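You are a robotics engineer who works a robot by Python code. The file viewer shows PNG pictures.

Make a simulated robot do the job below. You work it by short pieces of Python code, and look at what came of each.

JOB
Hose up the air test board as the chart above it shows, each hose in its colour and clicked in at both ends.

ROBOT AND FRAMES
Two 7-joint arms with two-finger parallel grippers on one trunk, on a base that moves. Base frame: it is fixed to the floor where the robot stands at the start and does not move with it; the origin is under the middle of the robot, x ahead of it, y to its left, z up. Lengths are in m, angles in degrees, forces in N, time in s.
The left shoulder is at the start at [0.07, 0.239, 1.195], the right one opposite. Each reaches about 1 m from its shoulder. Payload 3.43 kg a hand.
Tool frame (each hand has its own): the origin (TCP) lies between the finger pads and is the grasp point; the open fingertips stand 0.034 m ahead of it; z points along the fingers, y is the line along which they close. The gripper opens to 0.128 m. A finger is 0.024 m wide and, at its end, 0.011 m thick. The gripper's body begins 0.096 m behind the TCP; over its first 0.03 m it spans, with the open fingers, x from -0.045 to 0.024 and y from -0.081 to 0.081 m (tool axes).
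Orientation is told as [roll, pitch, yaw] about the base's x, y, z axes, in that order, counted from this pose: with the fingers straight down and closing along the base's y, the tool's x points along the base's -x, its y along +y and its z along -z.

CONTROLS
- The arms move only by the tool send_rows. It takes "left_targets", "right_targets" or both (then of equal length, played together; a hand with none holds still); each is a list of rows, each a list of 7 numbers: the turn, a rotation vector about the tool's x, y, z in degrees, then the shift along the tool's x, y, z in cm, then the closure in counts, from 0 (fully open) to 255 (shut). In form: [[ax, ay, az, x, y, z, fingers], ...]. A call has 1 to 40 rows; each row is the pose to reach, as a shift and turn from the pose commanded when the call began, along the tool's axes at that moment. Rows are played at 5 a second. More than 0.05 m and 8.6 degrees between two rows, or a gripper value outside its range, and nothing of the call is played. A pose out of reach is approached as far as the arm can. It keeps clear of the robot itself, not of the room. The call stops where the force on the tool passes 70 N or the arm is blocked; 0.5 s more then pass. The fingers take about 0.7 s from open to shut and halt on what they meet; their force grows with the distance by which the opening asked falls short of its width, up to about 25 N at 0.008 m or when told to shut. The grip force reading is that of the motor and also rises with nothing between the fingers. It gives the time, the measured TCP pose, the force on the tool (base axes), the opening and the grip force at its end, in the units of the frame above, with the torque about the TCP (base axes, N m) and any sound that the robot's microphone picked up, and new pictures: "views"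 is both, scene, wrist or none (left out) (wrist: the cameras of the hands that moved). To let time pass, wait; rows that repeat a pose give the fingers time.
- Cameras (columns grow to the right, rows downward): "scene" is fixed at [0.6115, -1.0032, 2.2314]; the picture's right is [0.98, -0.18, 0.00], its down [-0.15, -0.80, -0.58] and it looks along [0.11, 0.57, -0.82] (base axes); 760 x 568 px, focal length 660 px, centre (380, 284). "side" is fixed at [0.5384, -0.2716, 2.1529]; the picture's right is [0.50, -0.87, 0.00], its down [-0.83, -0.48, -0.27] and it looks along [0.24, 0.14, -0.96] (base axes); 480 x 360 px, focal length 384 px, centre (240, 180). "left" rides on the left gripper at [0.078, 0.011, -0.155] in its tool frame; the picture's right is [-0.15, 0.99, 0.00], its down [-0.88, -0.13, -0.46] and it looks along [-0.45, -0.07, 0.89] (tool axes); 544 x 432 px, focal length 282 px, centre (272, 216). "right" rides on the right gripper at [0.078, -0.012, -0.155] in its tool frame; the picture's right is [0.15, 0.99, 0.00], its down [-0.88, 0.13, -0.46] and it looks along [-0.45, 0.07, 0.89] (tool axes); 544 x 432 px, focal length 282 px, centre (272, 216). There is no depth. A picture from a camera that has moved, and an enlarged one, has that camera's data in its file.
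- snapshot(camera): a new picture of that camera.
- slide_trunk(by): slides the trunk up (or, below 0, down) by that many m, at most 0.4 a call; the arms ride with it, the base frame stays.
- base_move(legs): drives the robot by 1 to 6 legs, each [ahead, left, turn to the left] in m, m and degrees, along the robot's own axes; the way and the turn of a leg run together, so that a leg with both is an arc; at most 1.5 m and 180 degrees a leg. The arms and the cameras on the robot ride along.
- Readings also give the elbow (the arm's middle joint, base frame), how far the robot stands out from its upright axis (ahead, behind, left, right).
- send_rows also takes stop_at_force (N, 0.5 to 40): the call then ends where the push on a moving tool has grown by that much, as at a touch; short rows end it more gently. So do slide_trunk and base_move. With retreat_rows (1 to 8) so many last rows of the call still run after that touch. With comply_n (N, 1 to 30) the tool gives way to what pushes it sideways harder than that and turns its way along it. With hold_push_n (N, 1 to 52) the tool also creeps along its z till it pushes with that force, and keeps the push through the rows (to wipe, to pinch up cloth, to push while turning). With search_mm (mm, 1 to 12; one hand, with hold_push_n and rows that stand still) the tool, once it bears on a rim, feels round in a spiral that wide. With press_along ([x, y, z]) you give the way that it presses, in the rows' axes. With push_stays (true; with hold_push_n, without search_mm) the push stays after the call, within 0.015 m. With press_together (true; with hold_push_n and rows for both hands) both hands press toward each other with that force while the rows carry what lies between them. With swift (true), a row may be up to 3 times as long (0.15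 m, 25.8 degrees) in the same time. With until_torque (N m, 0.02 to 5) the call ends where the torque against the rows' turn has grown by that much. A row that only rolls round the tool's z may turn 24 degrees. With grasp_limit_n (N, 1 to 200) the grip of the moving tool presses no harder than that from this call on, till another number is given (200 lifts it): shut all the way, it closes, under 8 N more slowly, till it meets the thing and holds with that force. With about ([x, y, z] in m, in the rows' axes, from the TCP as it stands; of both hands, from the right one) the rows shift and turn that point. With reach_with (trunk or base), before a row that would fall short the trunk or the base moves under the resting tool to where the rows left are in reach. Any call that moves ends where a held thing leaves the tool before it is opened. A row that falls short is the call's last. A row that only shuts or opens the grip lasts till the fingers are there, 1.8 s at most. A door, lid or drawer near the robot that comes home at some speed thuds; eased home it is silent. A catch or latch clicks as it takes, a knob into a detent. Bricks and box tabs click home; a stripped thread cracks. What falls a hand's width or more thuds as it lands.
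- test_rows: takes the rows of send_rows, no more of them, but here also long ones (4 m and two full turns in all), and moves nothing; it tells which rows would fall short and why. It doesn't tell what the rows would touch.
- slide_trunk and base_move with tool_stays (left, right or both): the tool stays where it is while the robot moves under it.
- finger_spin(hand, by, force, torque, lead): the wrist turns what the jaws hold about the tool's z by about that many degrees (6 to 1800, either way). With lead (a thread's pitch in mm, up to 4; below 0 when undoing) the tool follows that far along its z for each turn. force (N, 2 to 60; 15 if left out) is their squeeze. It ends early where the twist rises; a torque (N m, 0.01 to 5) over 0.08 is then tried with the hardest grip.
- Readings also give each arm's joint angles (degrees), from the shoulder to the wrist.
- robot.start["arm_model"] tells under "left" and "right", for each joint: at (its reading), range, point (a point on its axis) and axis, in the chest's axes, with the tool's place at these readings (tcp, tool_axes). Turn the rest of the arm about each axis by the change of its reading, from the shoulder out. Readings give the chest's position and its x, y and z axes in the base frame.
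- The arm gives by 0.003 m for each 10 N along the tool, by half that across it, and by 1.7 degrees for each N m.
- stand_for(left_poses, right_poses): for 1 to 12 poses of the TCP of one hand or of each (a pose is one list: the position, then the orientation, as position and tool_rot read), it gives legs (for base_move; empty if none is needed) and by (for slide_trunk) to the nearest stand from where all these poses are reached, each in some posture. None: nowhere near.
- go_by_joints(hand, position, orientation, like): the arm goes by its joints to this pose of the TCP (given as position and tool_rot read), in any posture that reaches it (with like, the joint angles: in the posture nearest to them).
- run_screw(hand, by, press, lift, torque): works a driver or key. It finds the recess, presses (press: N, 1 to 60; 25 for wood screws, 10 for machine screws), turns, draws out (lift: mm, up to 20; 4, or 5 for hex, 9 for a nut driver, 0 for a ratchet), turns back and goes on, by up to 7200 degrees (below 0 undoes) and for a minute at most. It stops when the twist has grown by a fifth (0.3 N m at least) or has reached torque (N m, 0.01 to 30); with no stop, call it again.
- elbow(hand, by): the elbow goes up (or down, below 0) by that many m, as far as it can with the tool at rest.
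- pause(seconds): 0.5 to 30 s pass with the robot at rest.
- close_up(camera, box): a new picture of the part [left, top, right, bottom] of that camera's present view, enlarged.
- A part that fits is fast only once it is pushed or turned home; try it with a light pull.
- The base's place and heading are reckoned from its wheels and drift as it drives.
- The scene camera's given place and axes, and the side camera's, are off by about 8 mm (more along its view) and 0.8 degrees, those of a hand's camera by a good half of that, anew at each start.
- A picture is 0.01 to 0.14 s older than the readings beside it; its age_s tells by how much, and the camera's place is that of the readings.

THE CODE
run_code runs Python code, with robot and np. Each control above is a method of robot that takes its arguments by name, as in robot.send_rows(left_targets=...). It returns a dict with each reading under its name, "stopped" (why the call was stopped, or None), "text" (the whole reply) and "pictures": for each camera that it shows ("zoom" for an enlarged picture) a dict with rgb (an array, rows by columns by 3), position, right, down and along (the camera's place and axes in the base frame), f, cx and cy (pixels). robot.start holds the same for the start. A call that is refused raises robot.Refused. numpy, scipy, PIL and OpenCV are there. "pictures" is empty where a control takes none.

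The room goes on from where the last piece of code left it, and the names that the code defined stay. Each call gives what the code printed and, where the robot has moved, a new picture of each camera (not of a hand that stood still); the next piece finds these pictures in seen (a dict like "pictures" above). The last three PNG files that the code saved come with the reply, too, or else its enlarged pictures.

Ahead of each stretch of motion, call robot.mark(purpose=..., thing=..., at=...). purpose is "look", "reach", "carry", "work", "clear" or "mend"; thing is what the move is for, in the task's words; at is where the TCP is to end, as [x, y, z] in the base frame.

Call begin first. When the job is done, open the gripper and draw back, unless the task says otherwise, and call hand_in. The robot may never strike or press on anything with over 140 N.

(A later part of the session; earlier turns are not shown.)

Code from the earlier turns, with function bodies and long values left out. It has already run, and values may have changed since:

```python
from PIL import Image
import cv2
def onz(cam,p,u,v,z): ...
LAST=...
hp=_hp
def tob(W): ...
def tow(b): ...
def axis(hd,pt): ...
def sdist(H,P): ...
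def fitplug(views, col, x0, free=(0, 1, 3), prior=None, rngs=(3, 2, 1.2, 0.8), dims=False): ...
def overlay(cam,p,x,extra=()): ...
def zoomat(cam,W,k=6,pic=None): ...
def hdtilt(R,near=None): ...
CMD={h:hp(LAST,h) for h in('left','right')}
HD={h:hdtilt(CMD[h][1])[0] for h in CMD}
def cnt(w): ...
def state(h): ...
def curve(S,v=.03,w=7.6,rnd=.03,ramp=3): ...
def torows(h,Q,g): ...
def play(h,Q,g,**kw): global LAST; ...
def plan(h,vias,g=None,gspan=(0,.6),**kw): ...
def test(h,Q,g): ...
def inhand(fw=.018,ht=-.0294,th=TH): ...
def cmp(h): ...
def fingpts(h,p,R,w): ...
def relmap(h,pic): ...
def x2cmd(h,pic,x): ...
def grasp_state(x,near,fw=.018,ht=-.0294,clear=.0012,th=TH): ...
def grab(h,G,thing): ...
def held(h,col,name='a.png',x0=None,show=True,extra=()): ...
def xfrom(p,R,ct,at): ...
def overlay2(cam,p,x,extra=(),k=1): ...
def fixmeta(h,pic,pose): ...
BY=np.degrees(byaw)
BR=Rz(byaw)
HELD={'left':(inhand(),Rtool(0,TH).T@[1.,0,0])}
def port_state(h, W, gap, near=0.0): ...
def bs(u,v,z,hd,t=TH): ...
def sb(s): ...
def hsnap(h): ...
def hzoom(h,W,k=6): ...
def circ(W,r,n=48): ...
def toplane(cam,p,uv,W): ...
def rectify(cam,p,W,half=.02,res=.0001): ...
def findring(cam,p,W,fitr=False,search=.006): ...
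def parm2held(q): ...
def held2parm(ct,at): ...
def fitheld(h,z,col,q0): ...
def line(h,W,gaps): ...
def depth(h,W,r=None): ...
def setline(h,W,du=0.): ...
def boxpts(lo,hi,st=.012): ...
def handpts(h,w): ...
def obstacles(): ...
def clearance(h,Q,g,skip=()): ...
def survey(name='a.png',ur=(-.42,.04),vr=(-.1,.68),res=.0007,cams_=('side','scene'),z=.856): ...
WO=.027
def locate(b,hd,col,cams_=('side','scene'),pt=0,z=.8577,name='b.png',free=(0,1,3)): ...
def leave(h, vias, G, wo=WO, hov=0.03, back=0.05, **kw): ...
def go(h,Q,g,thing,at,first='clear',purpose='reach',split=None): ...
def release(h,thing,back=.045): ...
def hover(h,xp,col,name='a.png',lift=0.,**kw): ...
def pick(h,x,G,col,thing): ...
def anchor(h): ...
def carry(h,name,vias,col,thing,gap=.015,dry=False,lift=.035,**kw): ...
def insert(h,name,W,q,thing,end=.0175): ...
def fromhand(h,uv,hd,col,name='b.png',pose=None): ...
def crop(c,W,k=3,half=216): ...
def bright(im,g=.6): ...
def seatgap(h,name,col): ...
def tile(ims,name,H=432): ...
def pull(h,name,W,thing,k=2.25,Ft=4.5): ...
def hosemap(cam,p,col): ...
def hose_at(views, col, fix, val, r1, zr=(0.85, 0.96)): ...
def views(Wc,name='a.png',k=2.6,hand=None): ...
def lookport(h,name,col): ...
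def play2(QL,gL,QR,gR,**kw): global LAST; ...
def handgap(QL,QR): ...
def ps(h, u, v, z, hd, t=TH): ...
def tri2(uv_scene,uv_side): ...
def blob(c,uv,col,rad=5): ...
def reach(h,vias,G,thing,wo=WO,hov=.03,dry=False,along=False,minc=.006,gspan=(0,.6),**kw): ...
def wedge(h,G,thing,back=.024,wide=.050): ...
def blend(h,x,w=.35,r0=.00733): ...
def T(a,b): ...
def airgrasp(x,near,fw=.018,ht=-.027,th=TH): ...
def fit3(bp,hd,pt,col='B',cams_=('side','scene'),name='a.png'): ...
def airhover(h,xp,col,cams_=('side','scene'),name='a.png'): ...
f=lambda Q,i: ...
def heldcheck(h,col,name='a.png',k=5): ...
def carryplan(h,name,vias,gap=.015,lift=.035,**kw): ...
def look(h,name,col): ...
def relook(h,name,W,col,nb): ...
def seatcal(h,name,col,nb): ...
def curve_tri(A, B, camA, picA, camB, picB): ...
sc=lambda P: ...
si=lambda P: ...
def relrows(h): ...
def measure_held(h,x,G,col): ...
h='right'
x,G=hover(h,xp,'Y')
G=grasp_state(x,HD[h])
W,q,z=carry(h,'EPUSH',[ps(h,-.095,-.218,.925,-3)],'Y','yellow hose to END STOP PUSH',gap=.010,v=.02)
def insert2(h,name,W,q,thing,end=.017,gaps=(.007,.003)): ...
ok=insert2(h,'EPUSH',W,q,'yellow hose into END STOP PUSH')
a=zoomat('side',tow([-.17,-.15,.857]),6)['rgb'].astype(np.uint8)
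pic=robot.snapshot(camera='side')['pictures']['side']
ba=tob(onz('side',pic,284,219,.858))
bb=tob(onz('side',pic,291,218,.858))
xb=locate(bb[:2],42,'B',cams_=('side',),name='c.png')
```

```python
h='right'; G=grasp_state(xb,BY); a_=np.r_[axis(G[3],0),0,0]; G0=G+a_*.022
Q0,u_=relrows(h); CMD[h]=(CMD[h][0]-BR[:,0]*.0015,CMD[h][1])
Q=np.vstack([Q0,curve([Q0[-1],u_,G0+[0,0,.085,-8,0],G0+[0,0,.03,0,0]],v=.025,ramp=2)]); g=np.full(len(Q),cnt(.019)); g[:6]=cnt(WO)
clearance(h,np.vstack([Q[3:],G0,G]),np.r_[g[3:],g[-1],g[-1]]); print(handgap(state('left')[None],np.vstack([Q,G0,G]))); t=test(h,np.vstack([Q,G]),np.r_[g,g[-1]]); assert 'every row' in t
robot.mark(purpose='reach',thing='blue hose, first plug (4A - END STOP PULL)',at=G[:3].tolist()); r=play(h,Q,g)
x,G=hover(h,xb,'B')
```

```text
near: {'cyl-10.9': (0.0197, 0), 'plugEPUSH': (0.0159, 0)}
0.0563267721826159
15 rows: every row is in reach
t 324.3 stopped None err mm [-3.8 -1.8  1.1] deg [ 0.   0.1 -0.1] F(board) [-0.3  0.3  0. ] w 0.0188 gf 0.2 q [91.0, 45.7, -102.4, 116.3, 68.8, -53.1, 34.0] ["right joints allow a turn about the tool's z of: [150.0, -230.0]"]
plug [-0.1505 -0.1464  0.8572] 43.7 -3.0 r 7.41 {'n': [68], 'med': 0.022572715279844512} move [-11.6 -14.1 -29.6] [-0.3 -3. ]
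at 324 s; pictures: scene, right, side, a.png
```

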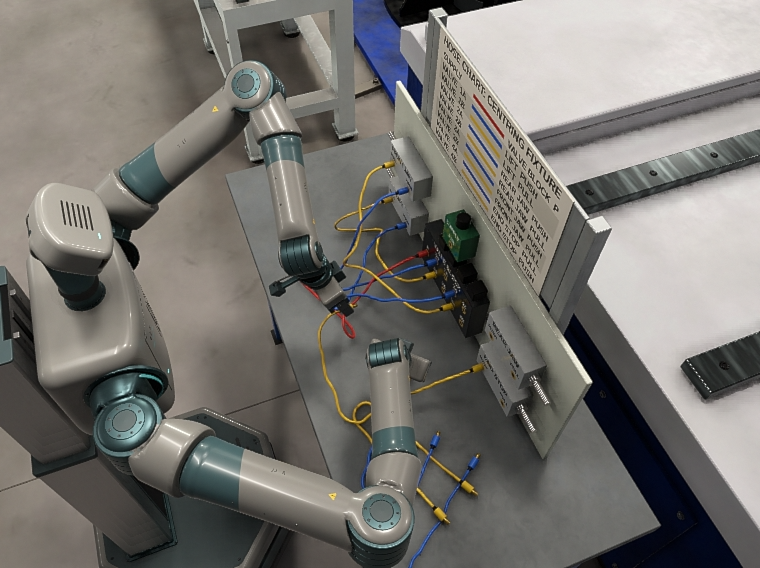

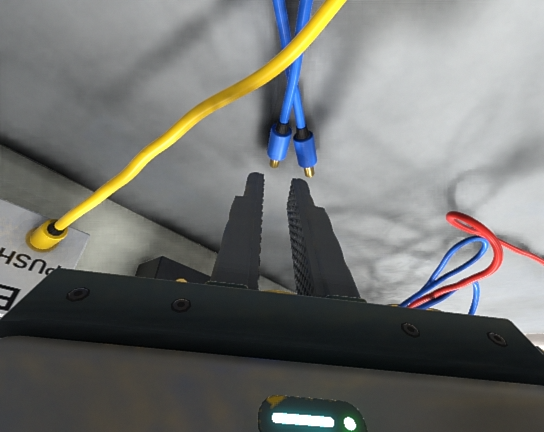

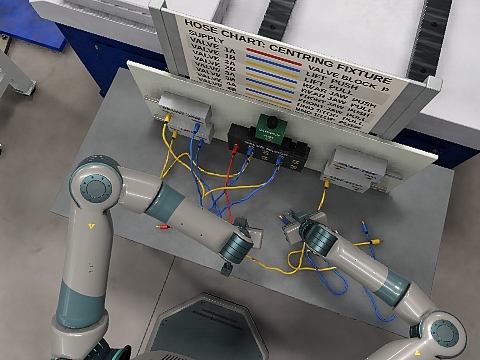

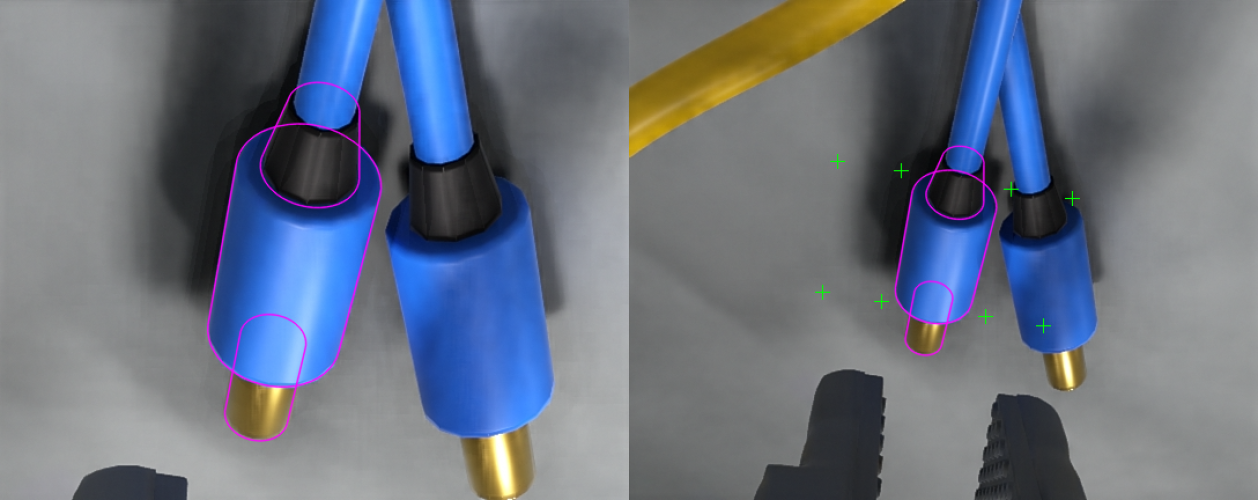

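```python
a_=np.r_[axis(G[3],0),0,0]; l_=np.r_[axis(G[3]+90,0),0,0]; G0=G+a_*.030-l_*.0004
Q,g=plan(h,[G0],v=.014,ramp=2); g[:]=cnt(.018)
Q=np.vstack([Q,G+a_*.025-l_*.0004,G+a_*.020,G+a_*.016,G+a_*.011,G+a_*.005,G,G]); g=np.r_[g,cnt(.018),cnt(.018),cnt(.026),cnt(.036),cnt(.042),cnt(.042),cnt(.042)]
robot.mark(purpose='reach',thing='blue hose, first plug (4A - END STOP PULL)',at=G[:3].tolist()); r=play(h,Q,g)
x2,G2=hover(h,x,'B')
```

```text
t 326.9 stopped None err mm [-2.2 -0.8  0.2] deg [-0.   0.3 -0.2] F(board) [ 0.9 -0.2  0.3] w 0.042 gf 0.2 q [88.8, 46.1, -103.4, 116.1, 68.0, -54.1, 33.6] ["right joints allow a turn about the tool's z of: [150.0, -230.0]"]
plug [-0.1565 -0.1507  0.8577] 44.3 -0.5 r 7.34 {'n': [67], 'med': 0.01109303858479842} move [-6.8 -5.4 -0.3] [0.6 2.5]
at 327 s; pictures: scene, right, side, a.png
```

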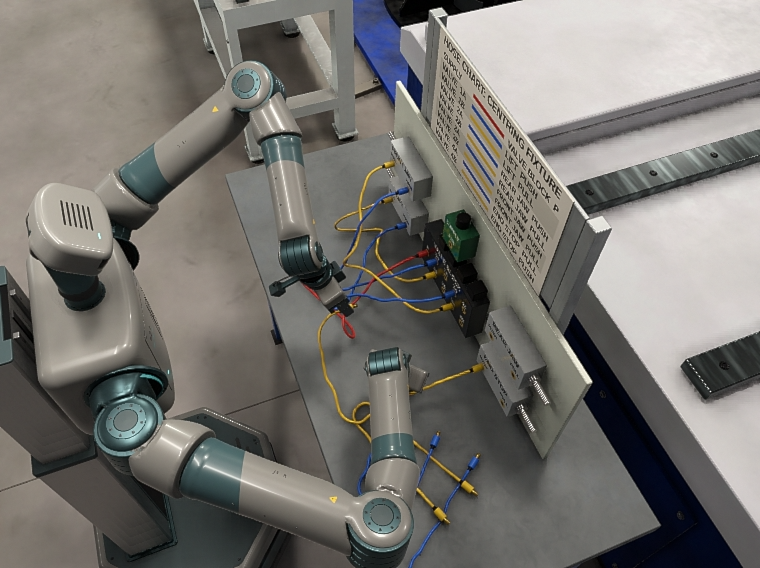

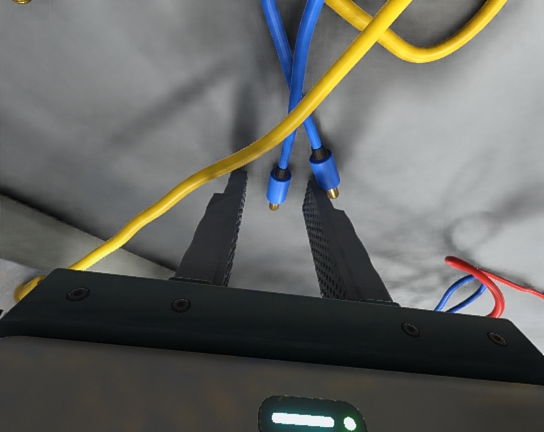

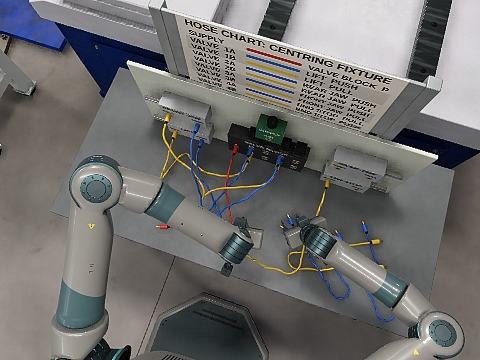

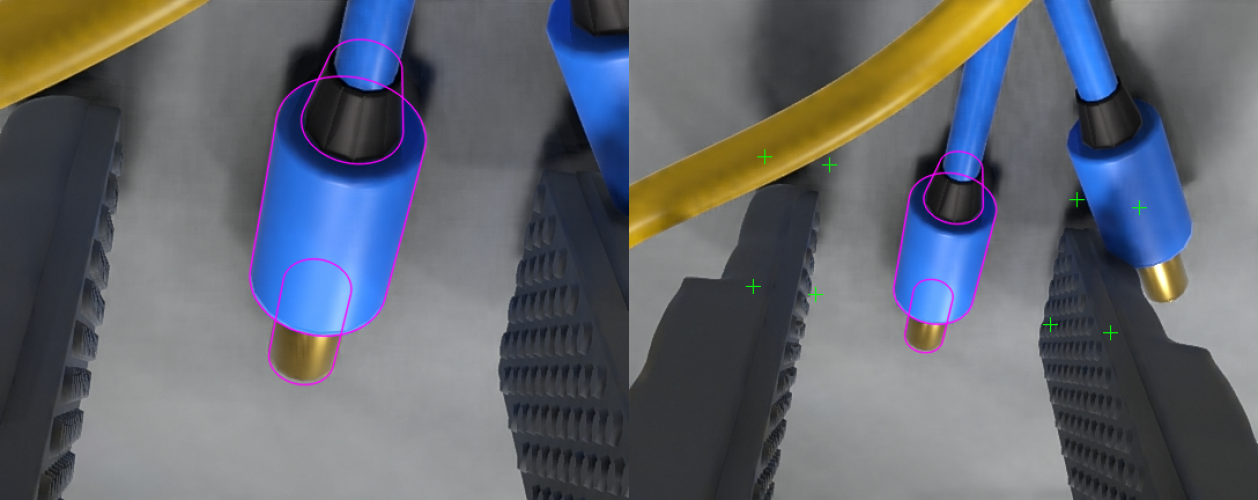

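```python
G=G2; s0=state(h); Q=np.array([s0+(G-s0)*.1,s0+(G-s0)*.4,s0+(G-s0)*.8,G,G,G]); g=np.array([cnt(.032),cnt(.023),cnt(.023),cnt(.023),cnt(.023),255])
robot.mark(purpose='reach',thing='blue hose, first plug (4A - END STOP PULL)',at=G[:3].tolist()); r=play(h,Q,g)
q=measure_held(h,x2,G,'B')
```

```text
t 328.6 stopped None err mm [-2.  -2.1  0.2] deg [0.1 0.4 0.1] F(board) [0.5 0.2 0.1] w 0.0139 gf 25.0 q [87.6, 48.5, -103.1, 118.0, 65.5, -51.8, 33.3] ["right joints allow a turn about the tool's z of: [150.0, -230.0]"]
planned [ 18.    0.  -29.4] [ 0. -0.] held [ 15.68   1.88 -32.27] [-0.6  3.6] {'n': 21, 'med': 1.28}
at 329 s; pictures: scene, right, side, b.png
```

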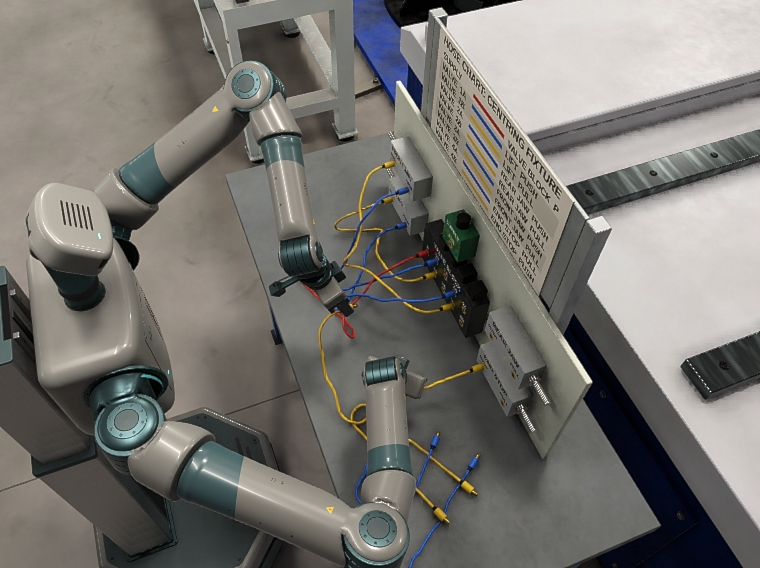

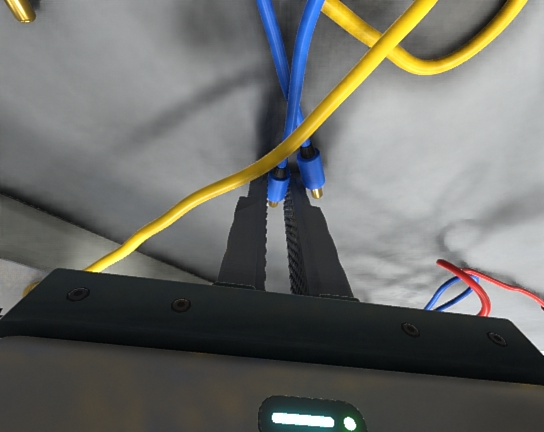

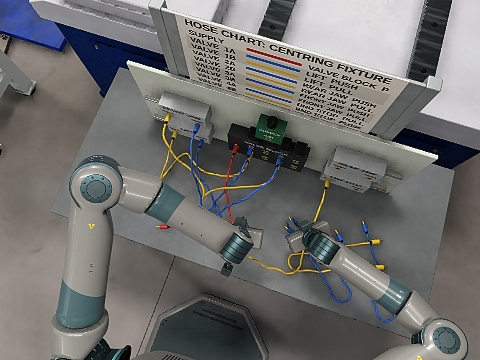

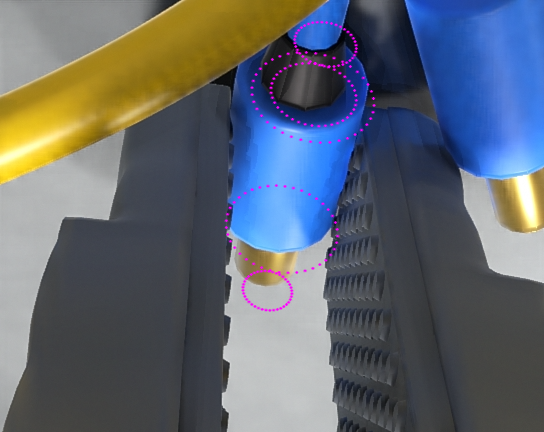

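```python
s0=state(h); S1=s0+np.r_[BR@np.array([.042,.004,0]),-16,0]
Q,g=plan(h,[s0+np.r_[BR@np.array([.012,.004,.004]),-4,0],S1+np.r_[BR@np.array([-.01,0,.004]),3,0],S1],v=.012,w=4,ramp=2,rnd=.01)
Q=np.vstack([Q,S1,S1]); g=np.r_[g,cnt(.022),cnt(.022)]
robot.mark(purpose='mend',thing='blue hose plug: grip it anew',at=S1[:3].tolist()); r=play(h,Q,g)
pic=hsnap(h); Image.fromarray(cv2.resize(pic['rgb'].astype(np.uint8),None,fx=2,fy=2)).save('c.png')
```

```text
t 330.9 stopped None err mm [-2.6 -0.9 -1. ] deg [0.1 0.4 0. ] F(board) [ 0.6 -1.1 -0.1] w 0.0216 gf 0.2 q [86.0, 43.6, -100.8, 113.6, 58.7, -58.2, 51.5] ["right joints allow a turn about the tool's z of: [180.0, -250.0]"]
at 331 s; pictures: scene, right, side, c.png
```

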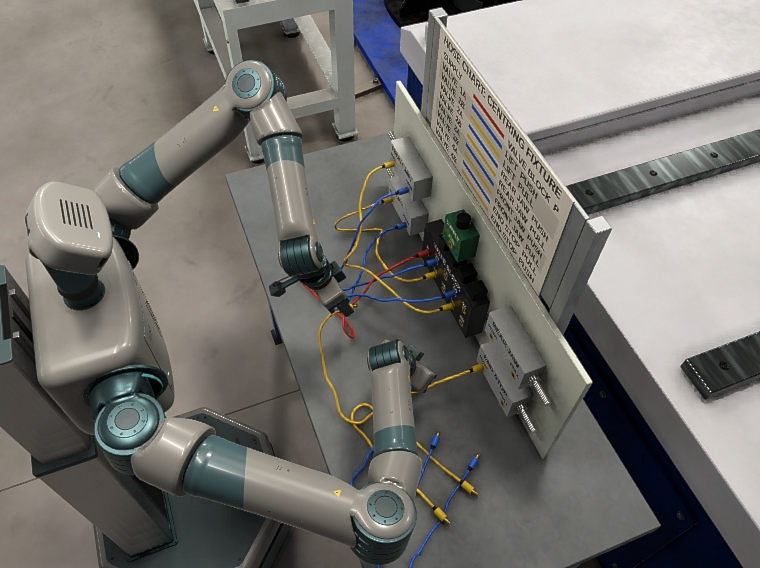

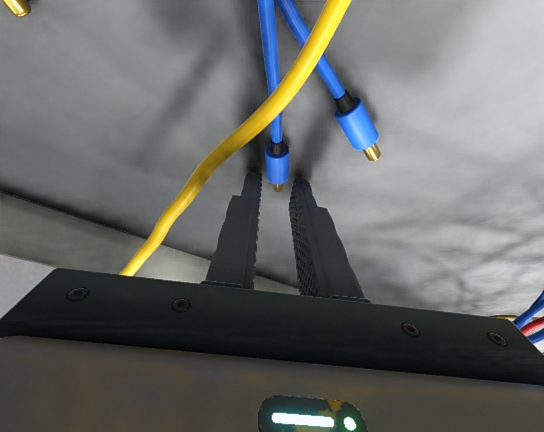

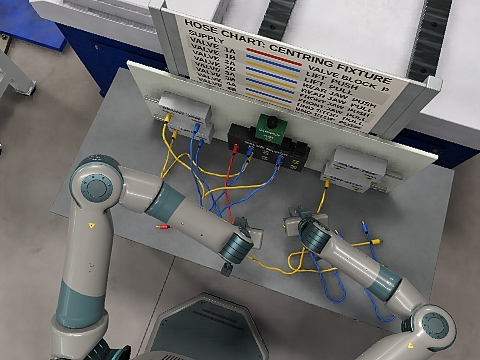

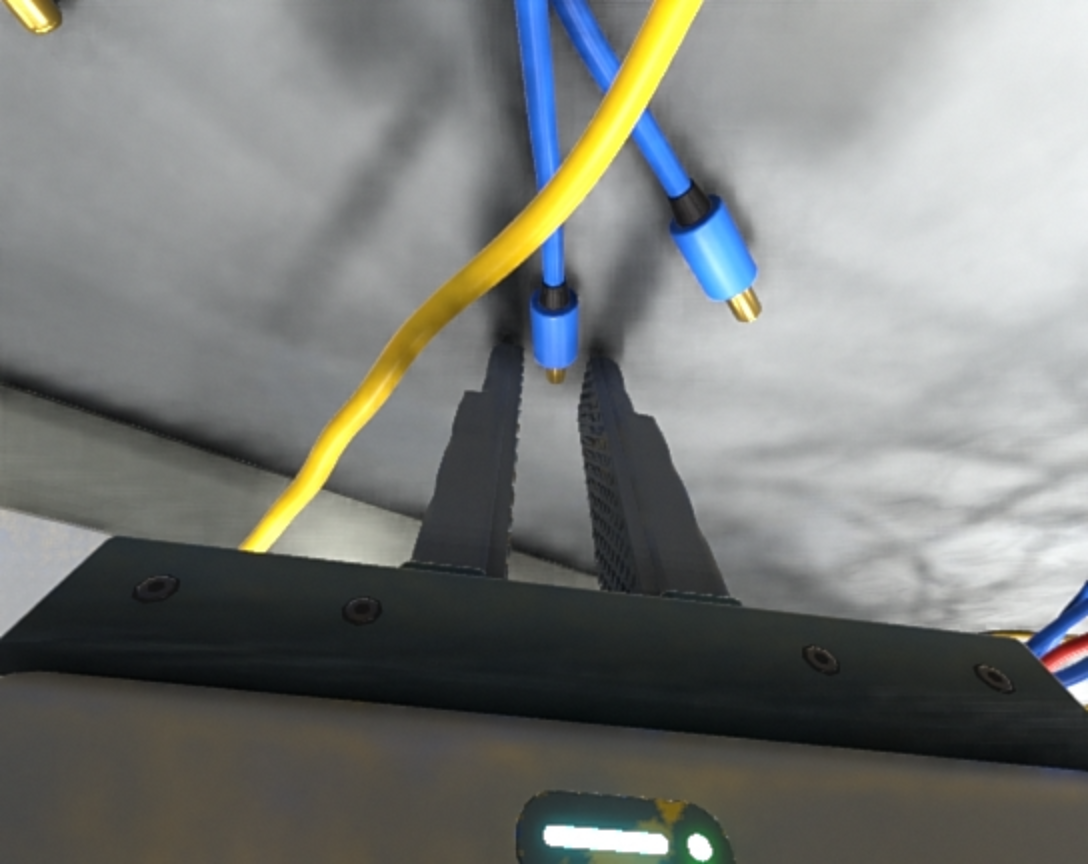

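```python
xp=fromhand(h,(277,167),38,'B',pose=CMD[h]); x,G=hover(h,xp,'B'); print(sb(state(h)),sb(G))
hf=fixmeta(h,hsnap(h),CMD[h]); sd=zoomat('side',tow([-.15,-.21,.89]),4); Image.fromarray(cv2.resize(sd['rgb'].astype(np.uint8),None,fx=2,fy=2)).save('c.png')
```

```text
plug [-0.1361 -0.1672  0.858 ] 37.9 -1.3 r 7.37 {'n': [67], 'med': 0.014428368029526057}
plug [-0.1371 -0.1678  0.8591] 37.8 -2.0 r 7.31 {'n': [67], 'med': 0.01751709984215042} move [-23.2 -19.1   1.9] [ 9.5 -1.5]
[-0.1272 -0.1591  0.8872 28.3274 29.5284] [-0.1505 -0.1782  0.8891 37.816  27.9991]
at 331 s; pictures: b.png, a.png, c.png
```

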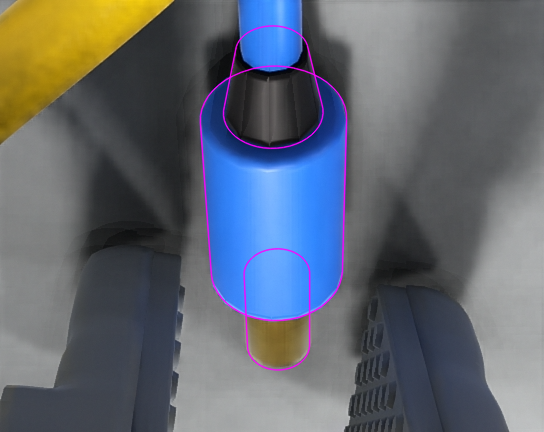

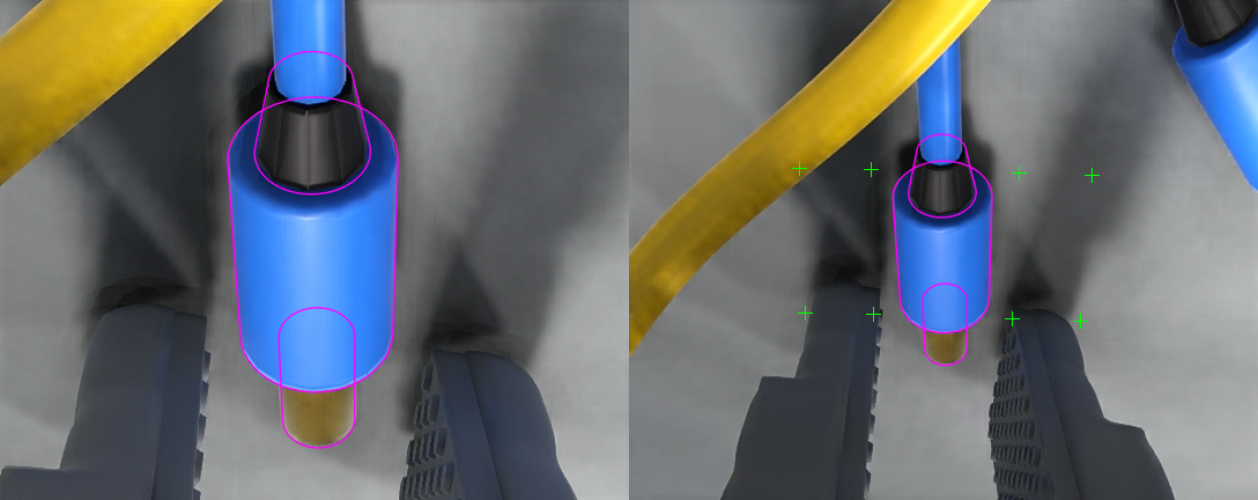

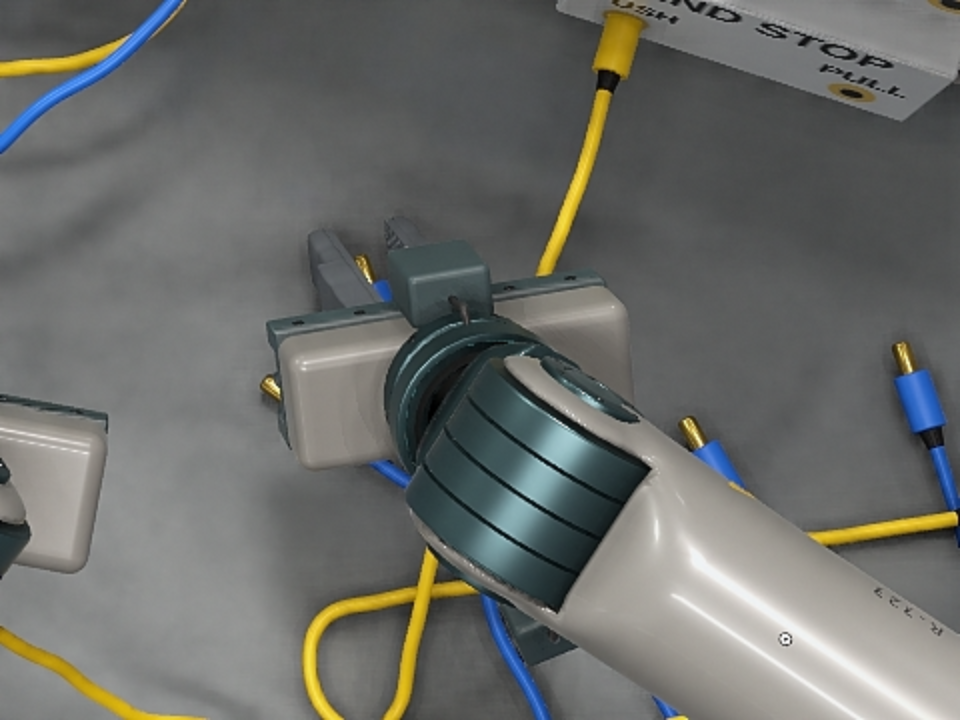

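```python
G[2]-=.001; s0=state(h); a_=np.r_[axis(G[3],0),0,0]
Q,g=plan(h,[G+a_*.02+[0,0,0,-2,0],G],g=cnt(.026),gspan=(0,.3),v=.009,w=3.5,ramp=2,rnd=.008)
robot.mark(purpose='reach',thing='blue hose, first plug (4A - END STOP PULL)',at=G[:3].tolist()); r=play(h,Q,g)
x2,G2=hover(h,x,'B')
```

```text
t 332.6 stopped None err mm [-2.5  1.   0.2] deg [ 0.2 -0.1 -0.2] F(board) [ 0.1  0.2 -0.3] w 0.0257 gf 0.1 q [88.0, 47.9, -103.1, 115.8, 64.5, -54.1, 38.8] ["right joints allow a turn about the tool's z of: [140.0, -230.0]"]
plug [-0.1358 -0.1677  0.8577] 38.1 -0.6 r 7.39 {'n': [55], 'med': 0.014571392906337835} move [ 0.8 -0.4 -0.9] [0.3 1.4]
at 334 s; pictures: scene, right, side, a.png
```

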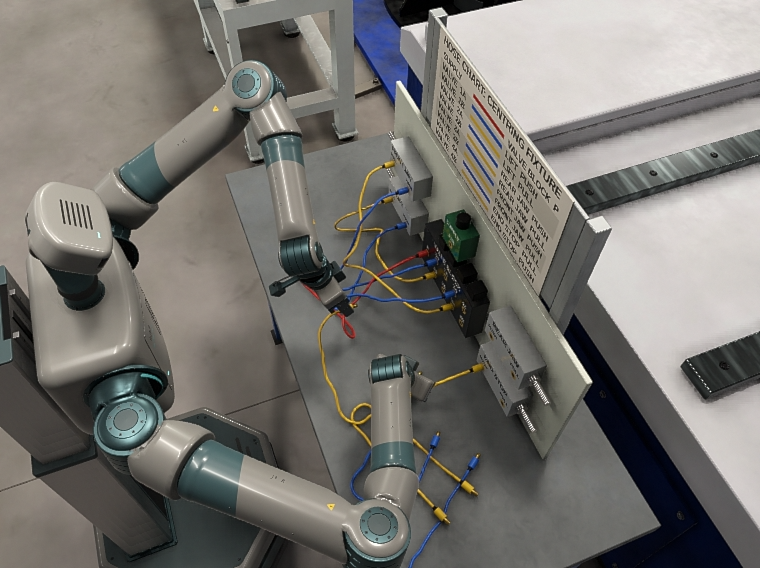

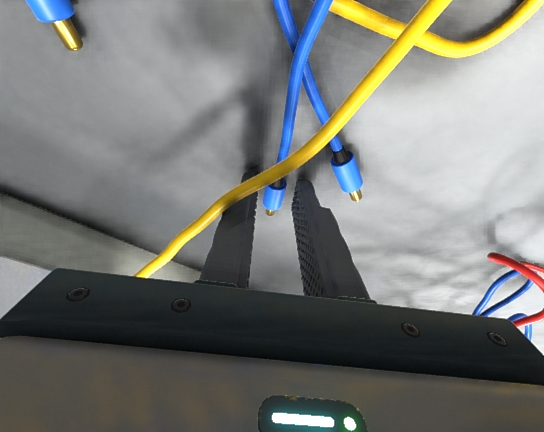

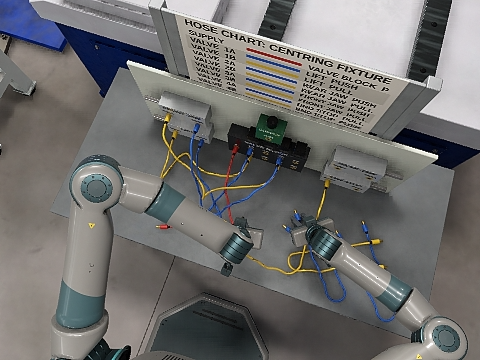

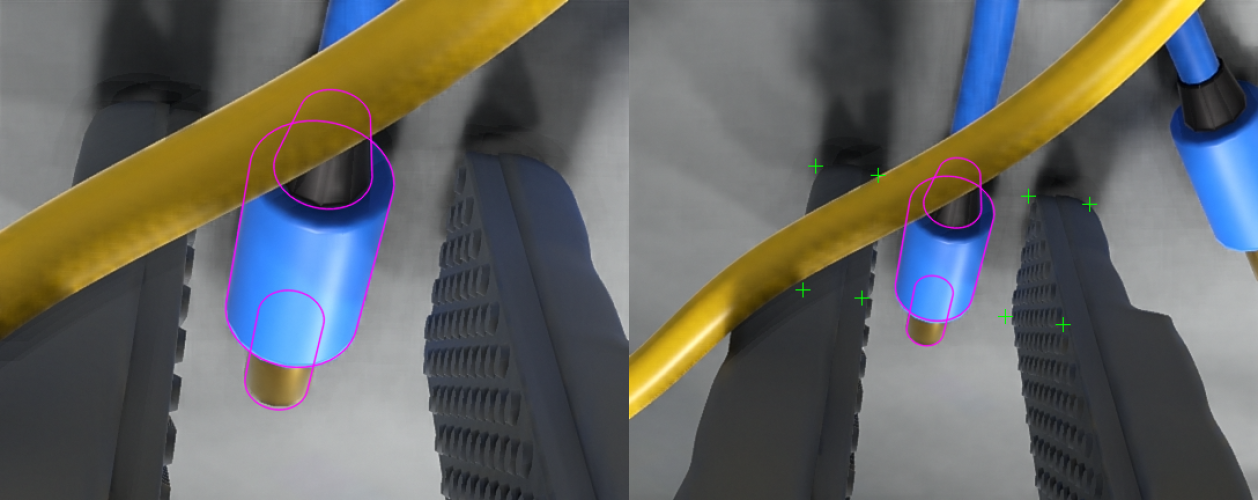

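```python
G=state(h); G[2]-=.0006
robot.mark(purpose='reach',thing='blue hose, first plug (4A - END STOP PULL)',at=G[:3].tolist()); r=play(h,G[None],np.array([255.]))
q=measure_held(h,x2,G,'B'); assert .0128<r['right_width']<.0142 and abs(q[4])<5 and q[0]>.0165
vias=[ps(h,-.125,-.175,.95,28),ps(h,-.12,-.23,.975,12),ps(h,-.10,-.305,.95,0)]
W,q,z=carry(h,'EPULL',vias,'B','blue hose to END STOP PULL',gap=.010,v=.02)
```

```text
t 334.3 stopped None err mm [-2.6 -0.   0.2] deg [ 0.3  0.  -0.2] F(board) [-0.  -0.6  0.3] w 0.0133 gf 25.3 q [87.9, 48.0, -103.1, 115.9, 64.5, -54.1, 38.8] ["right joints allow a turn about the tool's z of: [140.0, -230.0]"]
planned [ 19.11   0.   -29.21] [0.  1.4] held [ 19.03   0.09 -29.31] [0.6 1.2] {'n': 32, 'med': 0.3}
near: {'cyl-10.9': (0.0255, 17)}
18 rows: every row is in reach
t 338.5 stopped None err mm [ 1.2 -0.8 -1.2] deg [ 0.1 -0.1 -0.1] F(board) [-0.6 -0.6  0.6] w 0.0133 gf 25.2 q [94.6, 51.3, -100.1, 102.8, 66.8, -65.9, 58.0] ["right joints allow a turn about the tool's z of: [120.0, -240.0]"]
held [ 19.01   0.08 -29.33] [-0.   1.4] {'n': 49, 'med': 0.27}
ports [('4B', 93), ('EPULL', 67)]
board offset mm [ 0.28 -0.27  1.31] prior [ 0.2 -0.1  1.2] rot deg [-0.11 -0.02  0.06] res 0.1
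at 339 s; pictures: scene, right, side, b.png, a.png
```

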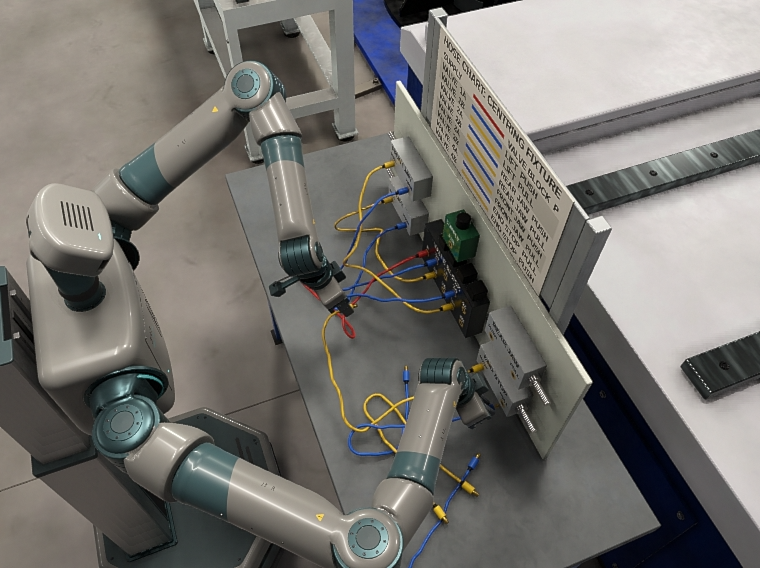

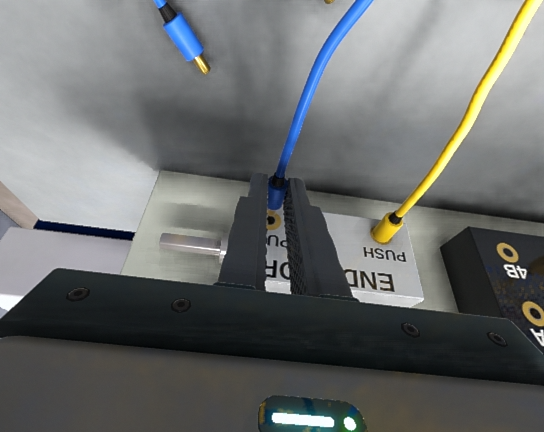

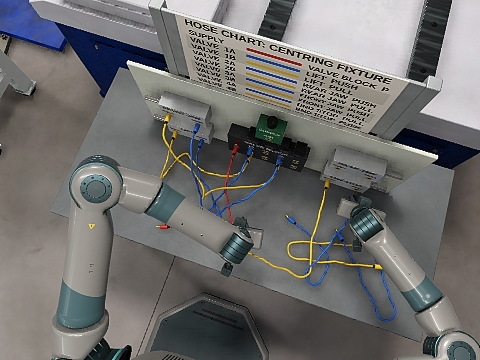

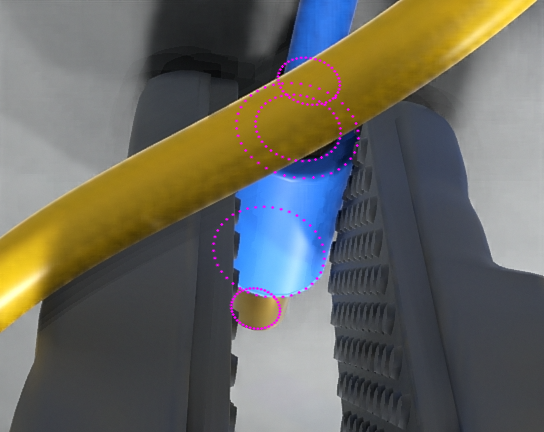

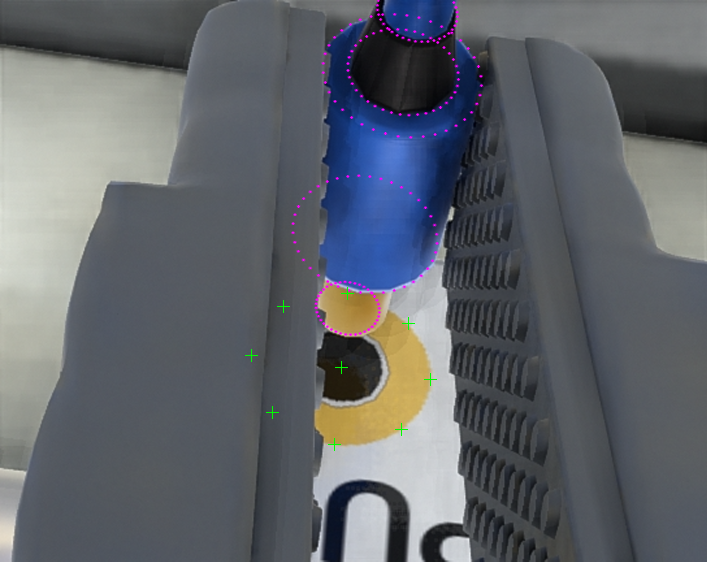

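```python
ok=insert2(h,'EPULL',W,q,'blue hose into END STOP PULL'); print(ok)
views(tow([-.22,-.22,.87]),'a.png',2.8)
```

```text
t 341.8 stopped None err mm [-3.3  0.5 -0.4] deg [-0.3  0.6 -0. ] F(board) [-11.3   0.8   0.2] w 0.0132 gf 25.2 q [95.6, 48.5, -101.1, 97.0, 70.1, -65.2, 54.5] ["right joints allow a turn about the tool's z of: [120.0, -230.0]", 'heard: snap']
tip rel. port [13.37  0.41 -0.92]
t 342.7 stopped None err mm [ 3.1 -0.5 -1. ] deg [-0.2 -0.3  0. ] F(board) [ 6.9  0.4 -1.6] w 0.0132 gf 25.0 q [95.6, 49.2, -101.0, 98.6, 68.5, -64.9, 55.7] ["right joints allow a turn about the tool's z of: [120.0, -230.0]"]
pull 6.9 N (mean [4.44, 1.27, -1.0]), moved 0.74 mm -> HOLDS
True
at 343 s; pictures: scene, right, side, b.png, a.png
```

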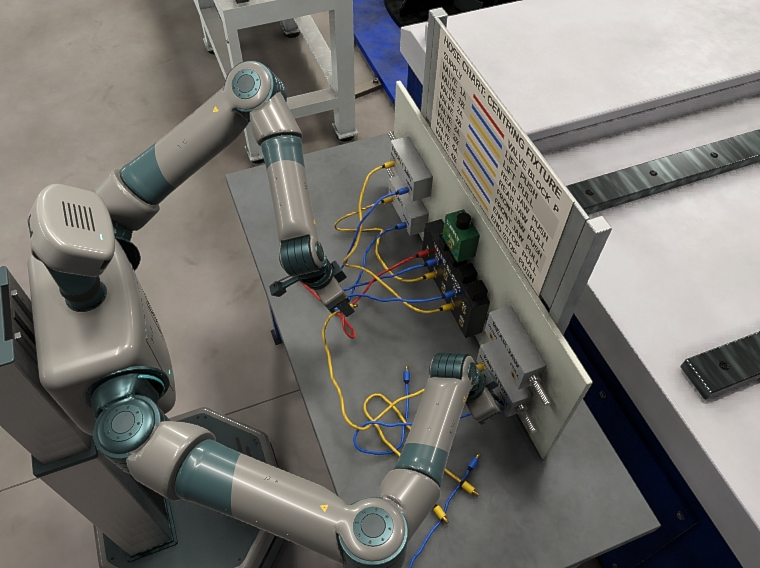

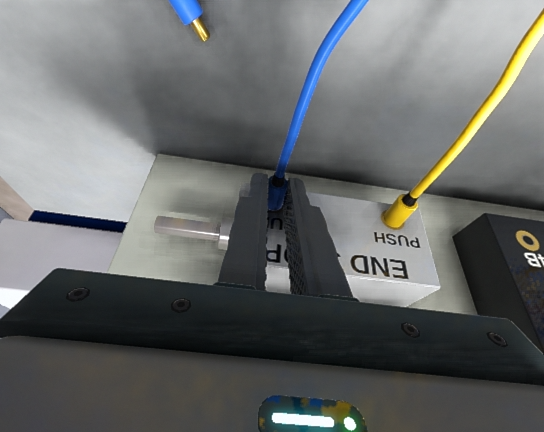

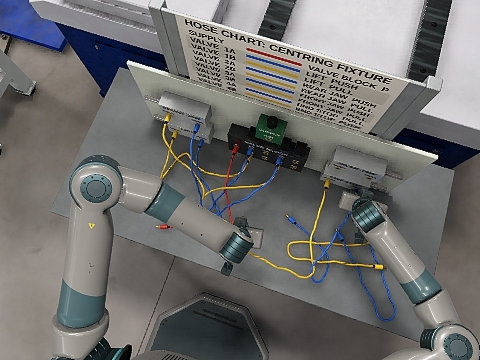

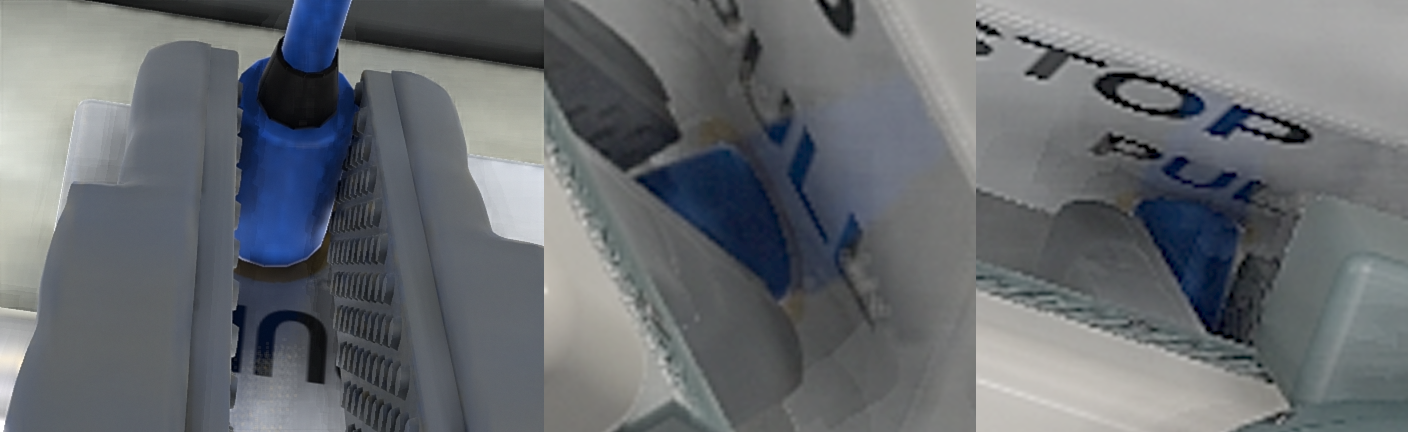

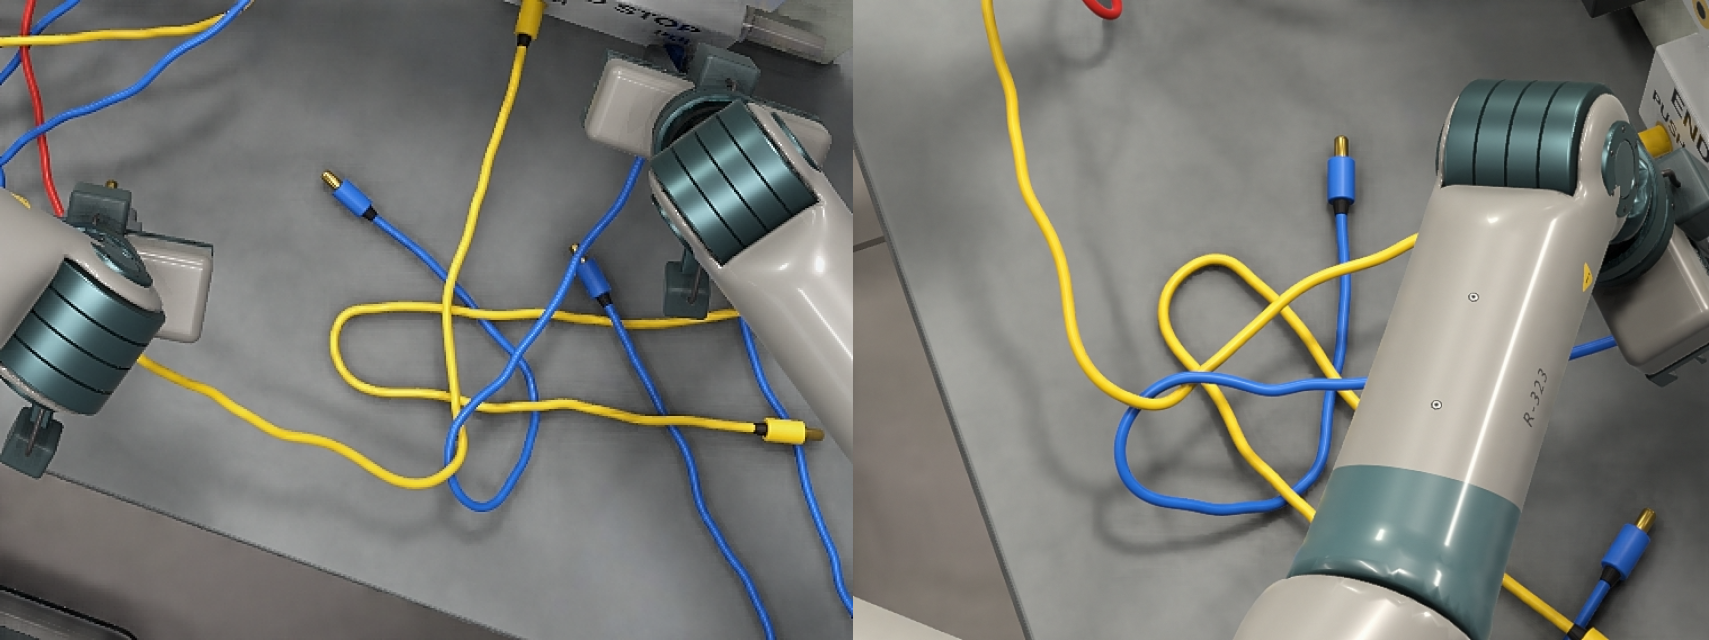

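```python
Q0,u_=relrows('right'); CMD['right']=(CMD['right'][0]-BR[:,0]*.002,CMD['right'][1])
QR=np.vstack([Q0,curve([Q0[-1],u_,bs(-.15,-.32,1.04,45,30)],v=.02,w=5.5,ramp=2)]); gR=np.full(len(QR),cnt(WO))
anchor('left')
QL,gL=carryplan('left','4B',[ps('left',-.17,-.085,1.0,2,27),ps('left',-.11,-.102,.945,0,30)],lift=0,v=.018,gap=.012)
QL=np.vstack([state('left'),state('left'),QL]); gL=np.r_[gL[:2],gL]
print(len(QL),len(QR),handgap(QL,QR))
robot.mark(purpose='carry',thing='yellow hose to VALVE 4B',at=QL[-1,:3].tolist())
r=play2(QL,gL,QR,gR); W,q,z=look('left','4B','Y'); heldcheck('left','Y','b.png')
```

```text
near: {'plug3B': (0.0244, 15), 'plug3A': (0.0184, 17), 'valve': (0.0252, 17)}
20 15 0.11404305951086613
20 every row is in reach
left err [-0.4  1.7  1.4] F [-0.6, -0.6, -0.4] w 0.0134 q [106.5, -1.8, -119.2, 82.4, 77.8, -60.0, 91.4]
right err [-0.2 -0.9 -0.1] F [0.7, -0.3, 0.3] w 0.0274 q [100.2, 65.2, -94.3, 110.6, 95.5, -63.2, 0.7]
stopped None 347.2 []
held [ 16.97  -0.2  -27.79] [-0.5 -1.2] {'n': 49, 'med': 0.52}
ports [('2A', 131), ('4A', 79), ('4B', 71)]
board offset mm [ 2.18 -2.04 -1.71] prior [ 2.1 -2.7 -1.7] rot deg [ 0.47  0.27 -0.13] res 2.8
at 348 s; pictures: scene, right, left, side, a.png, b.png
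```

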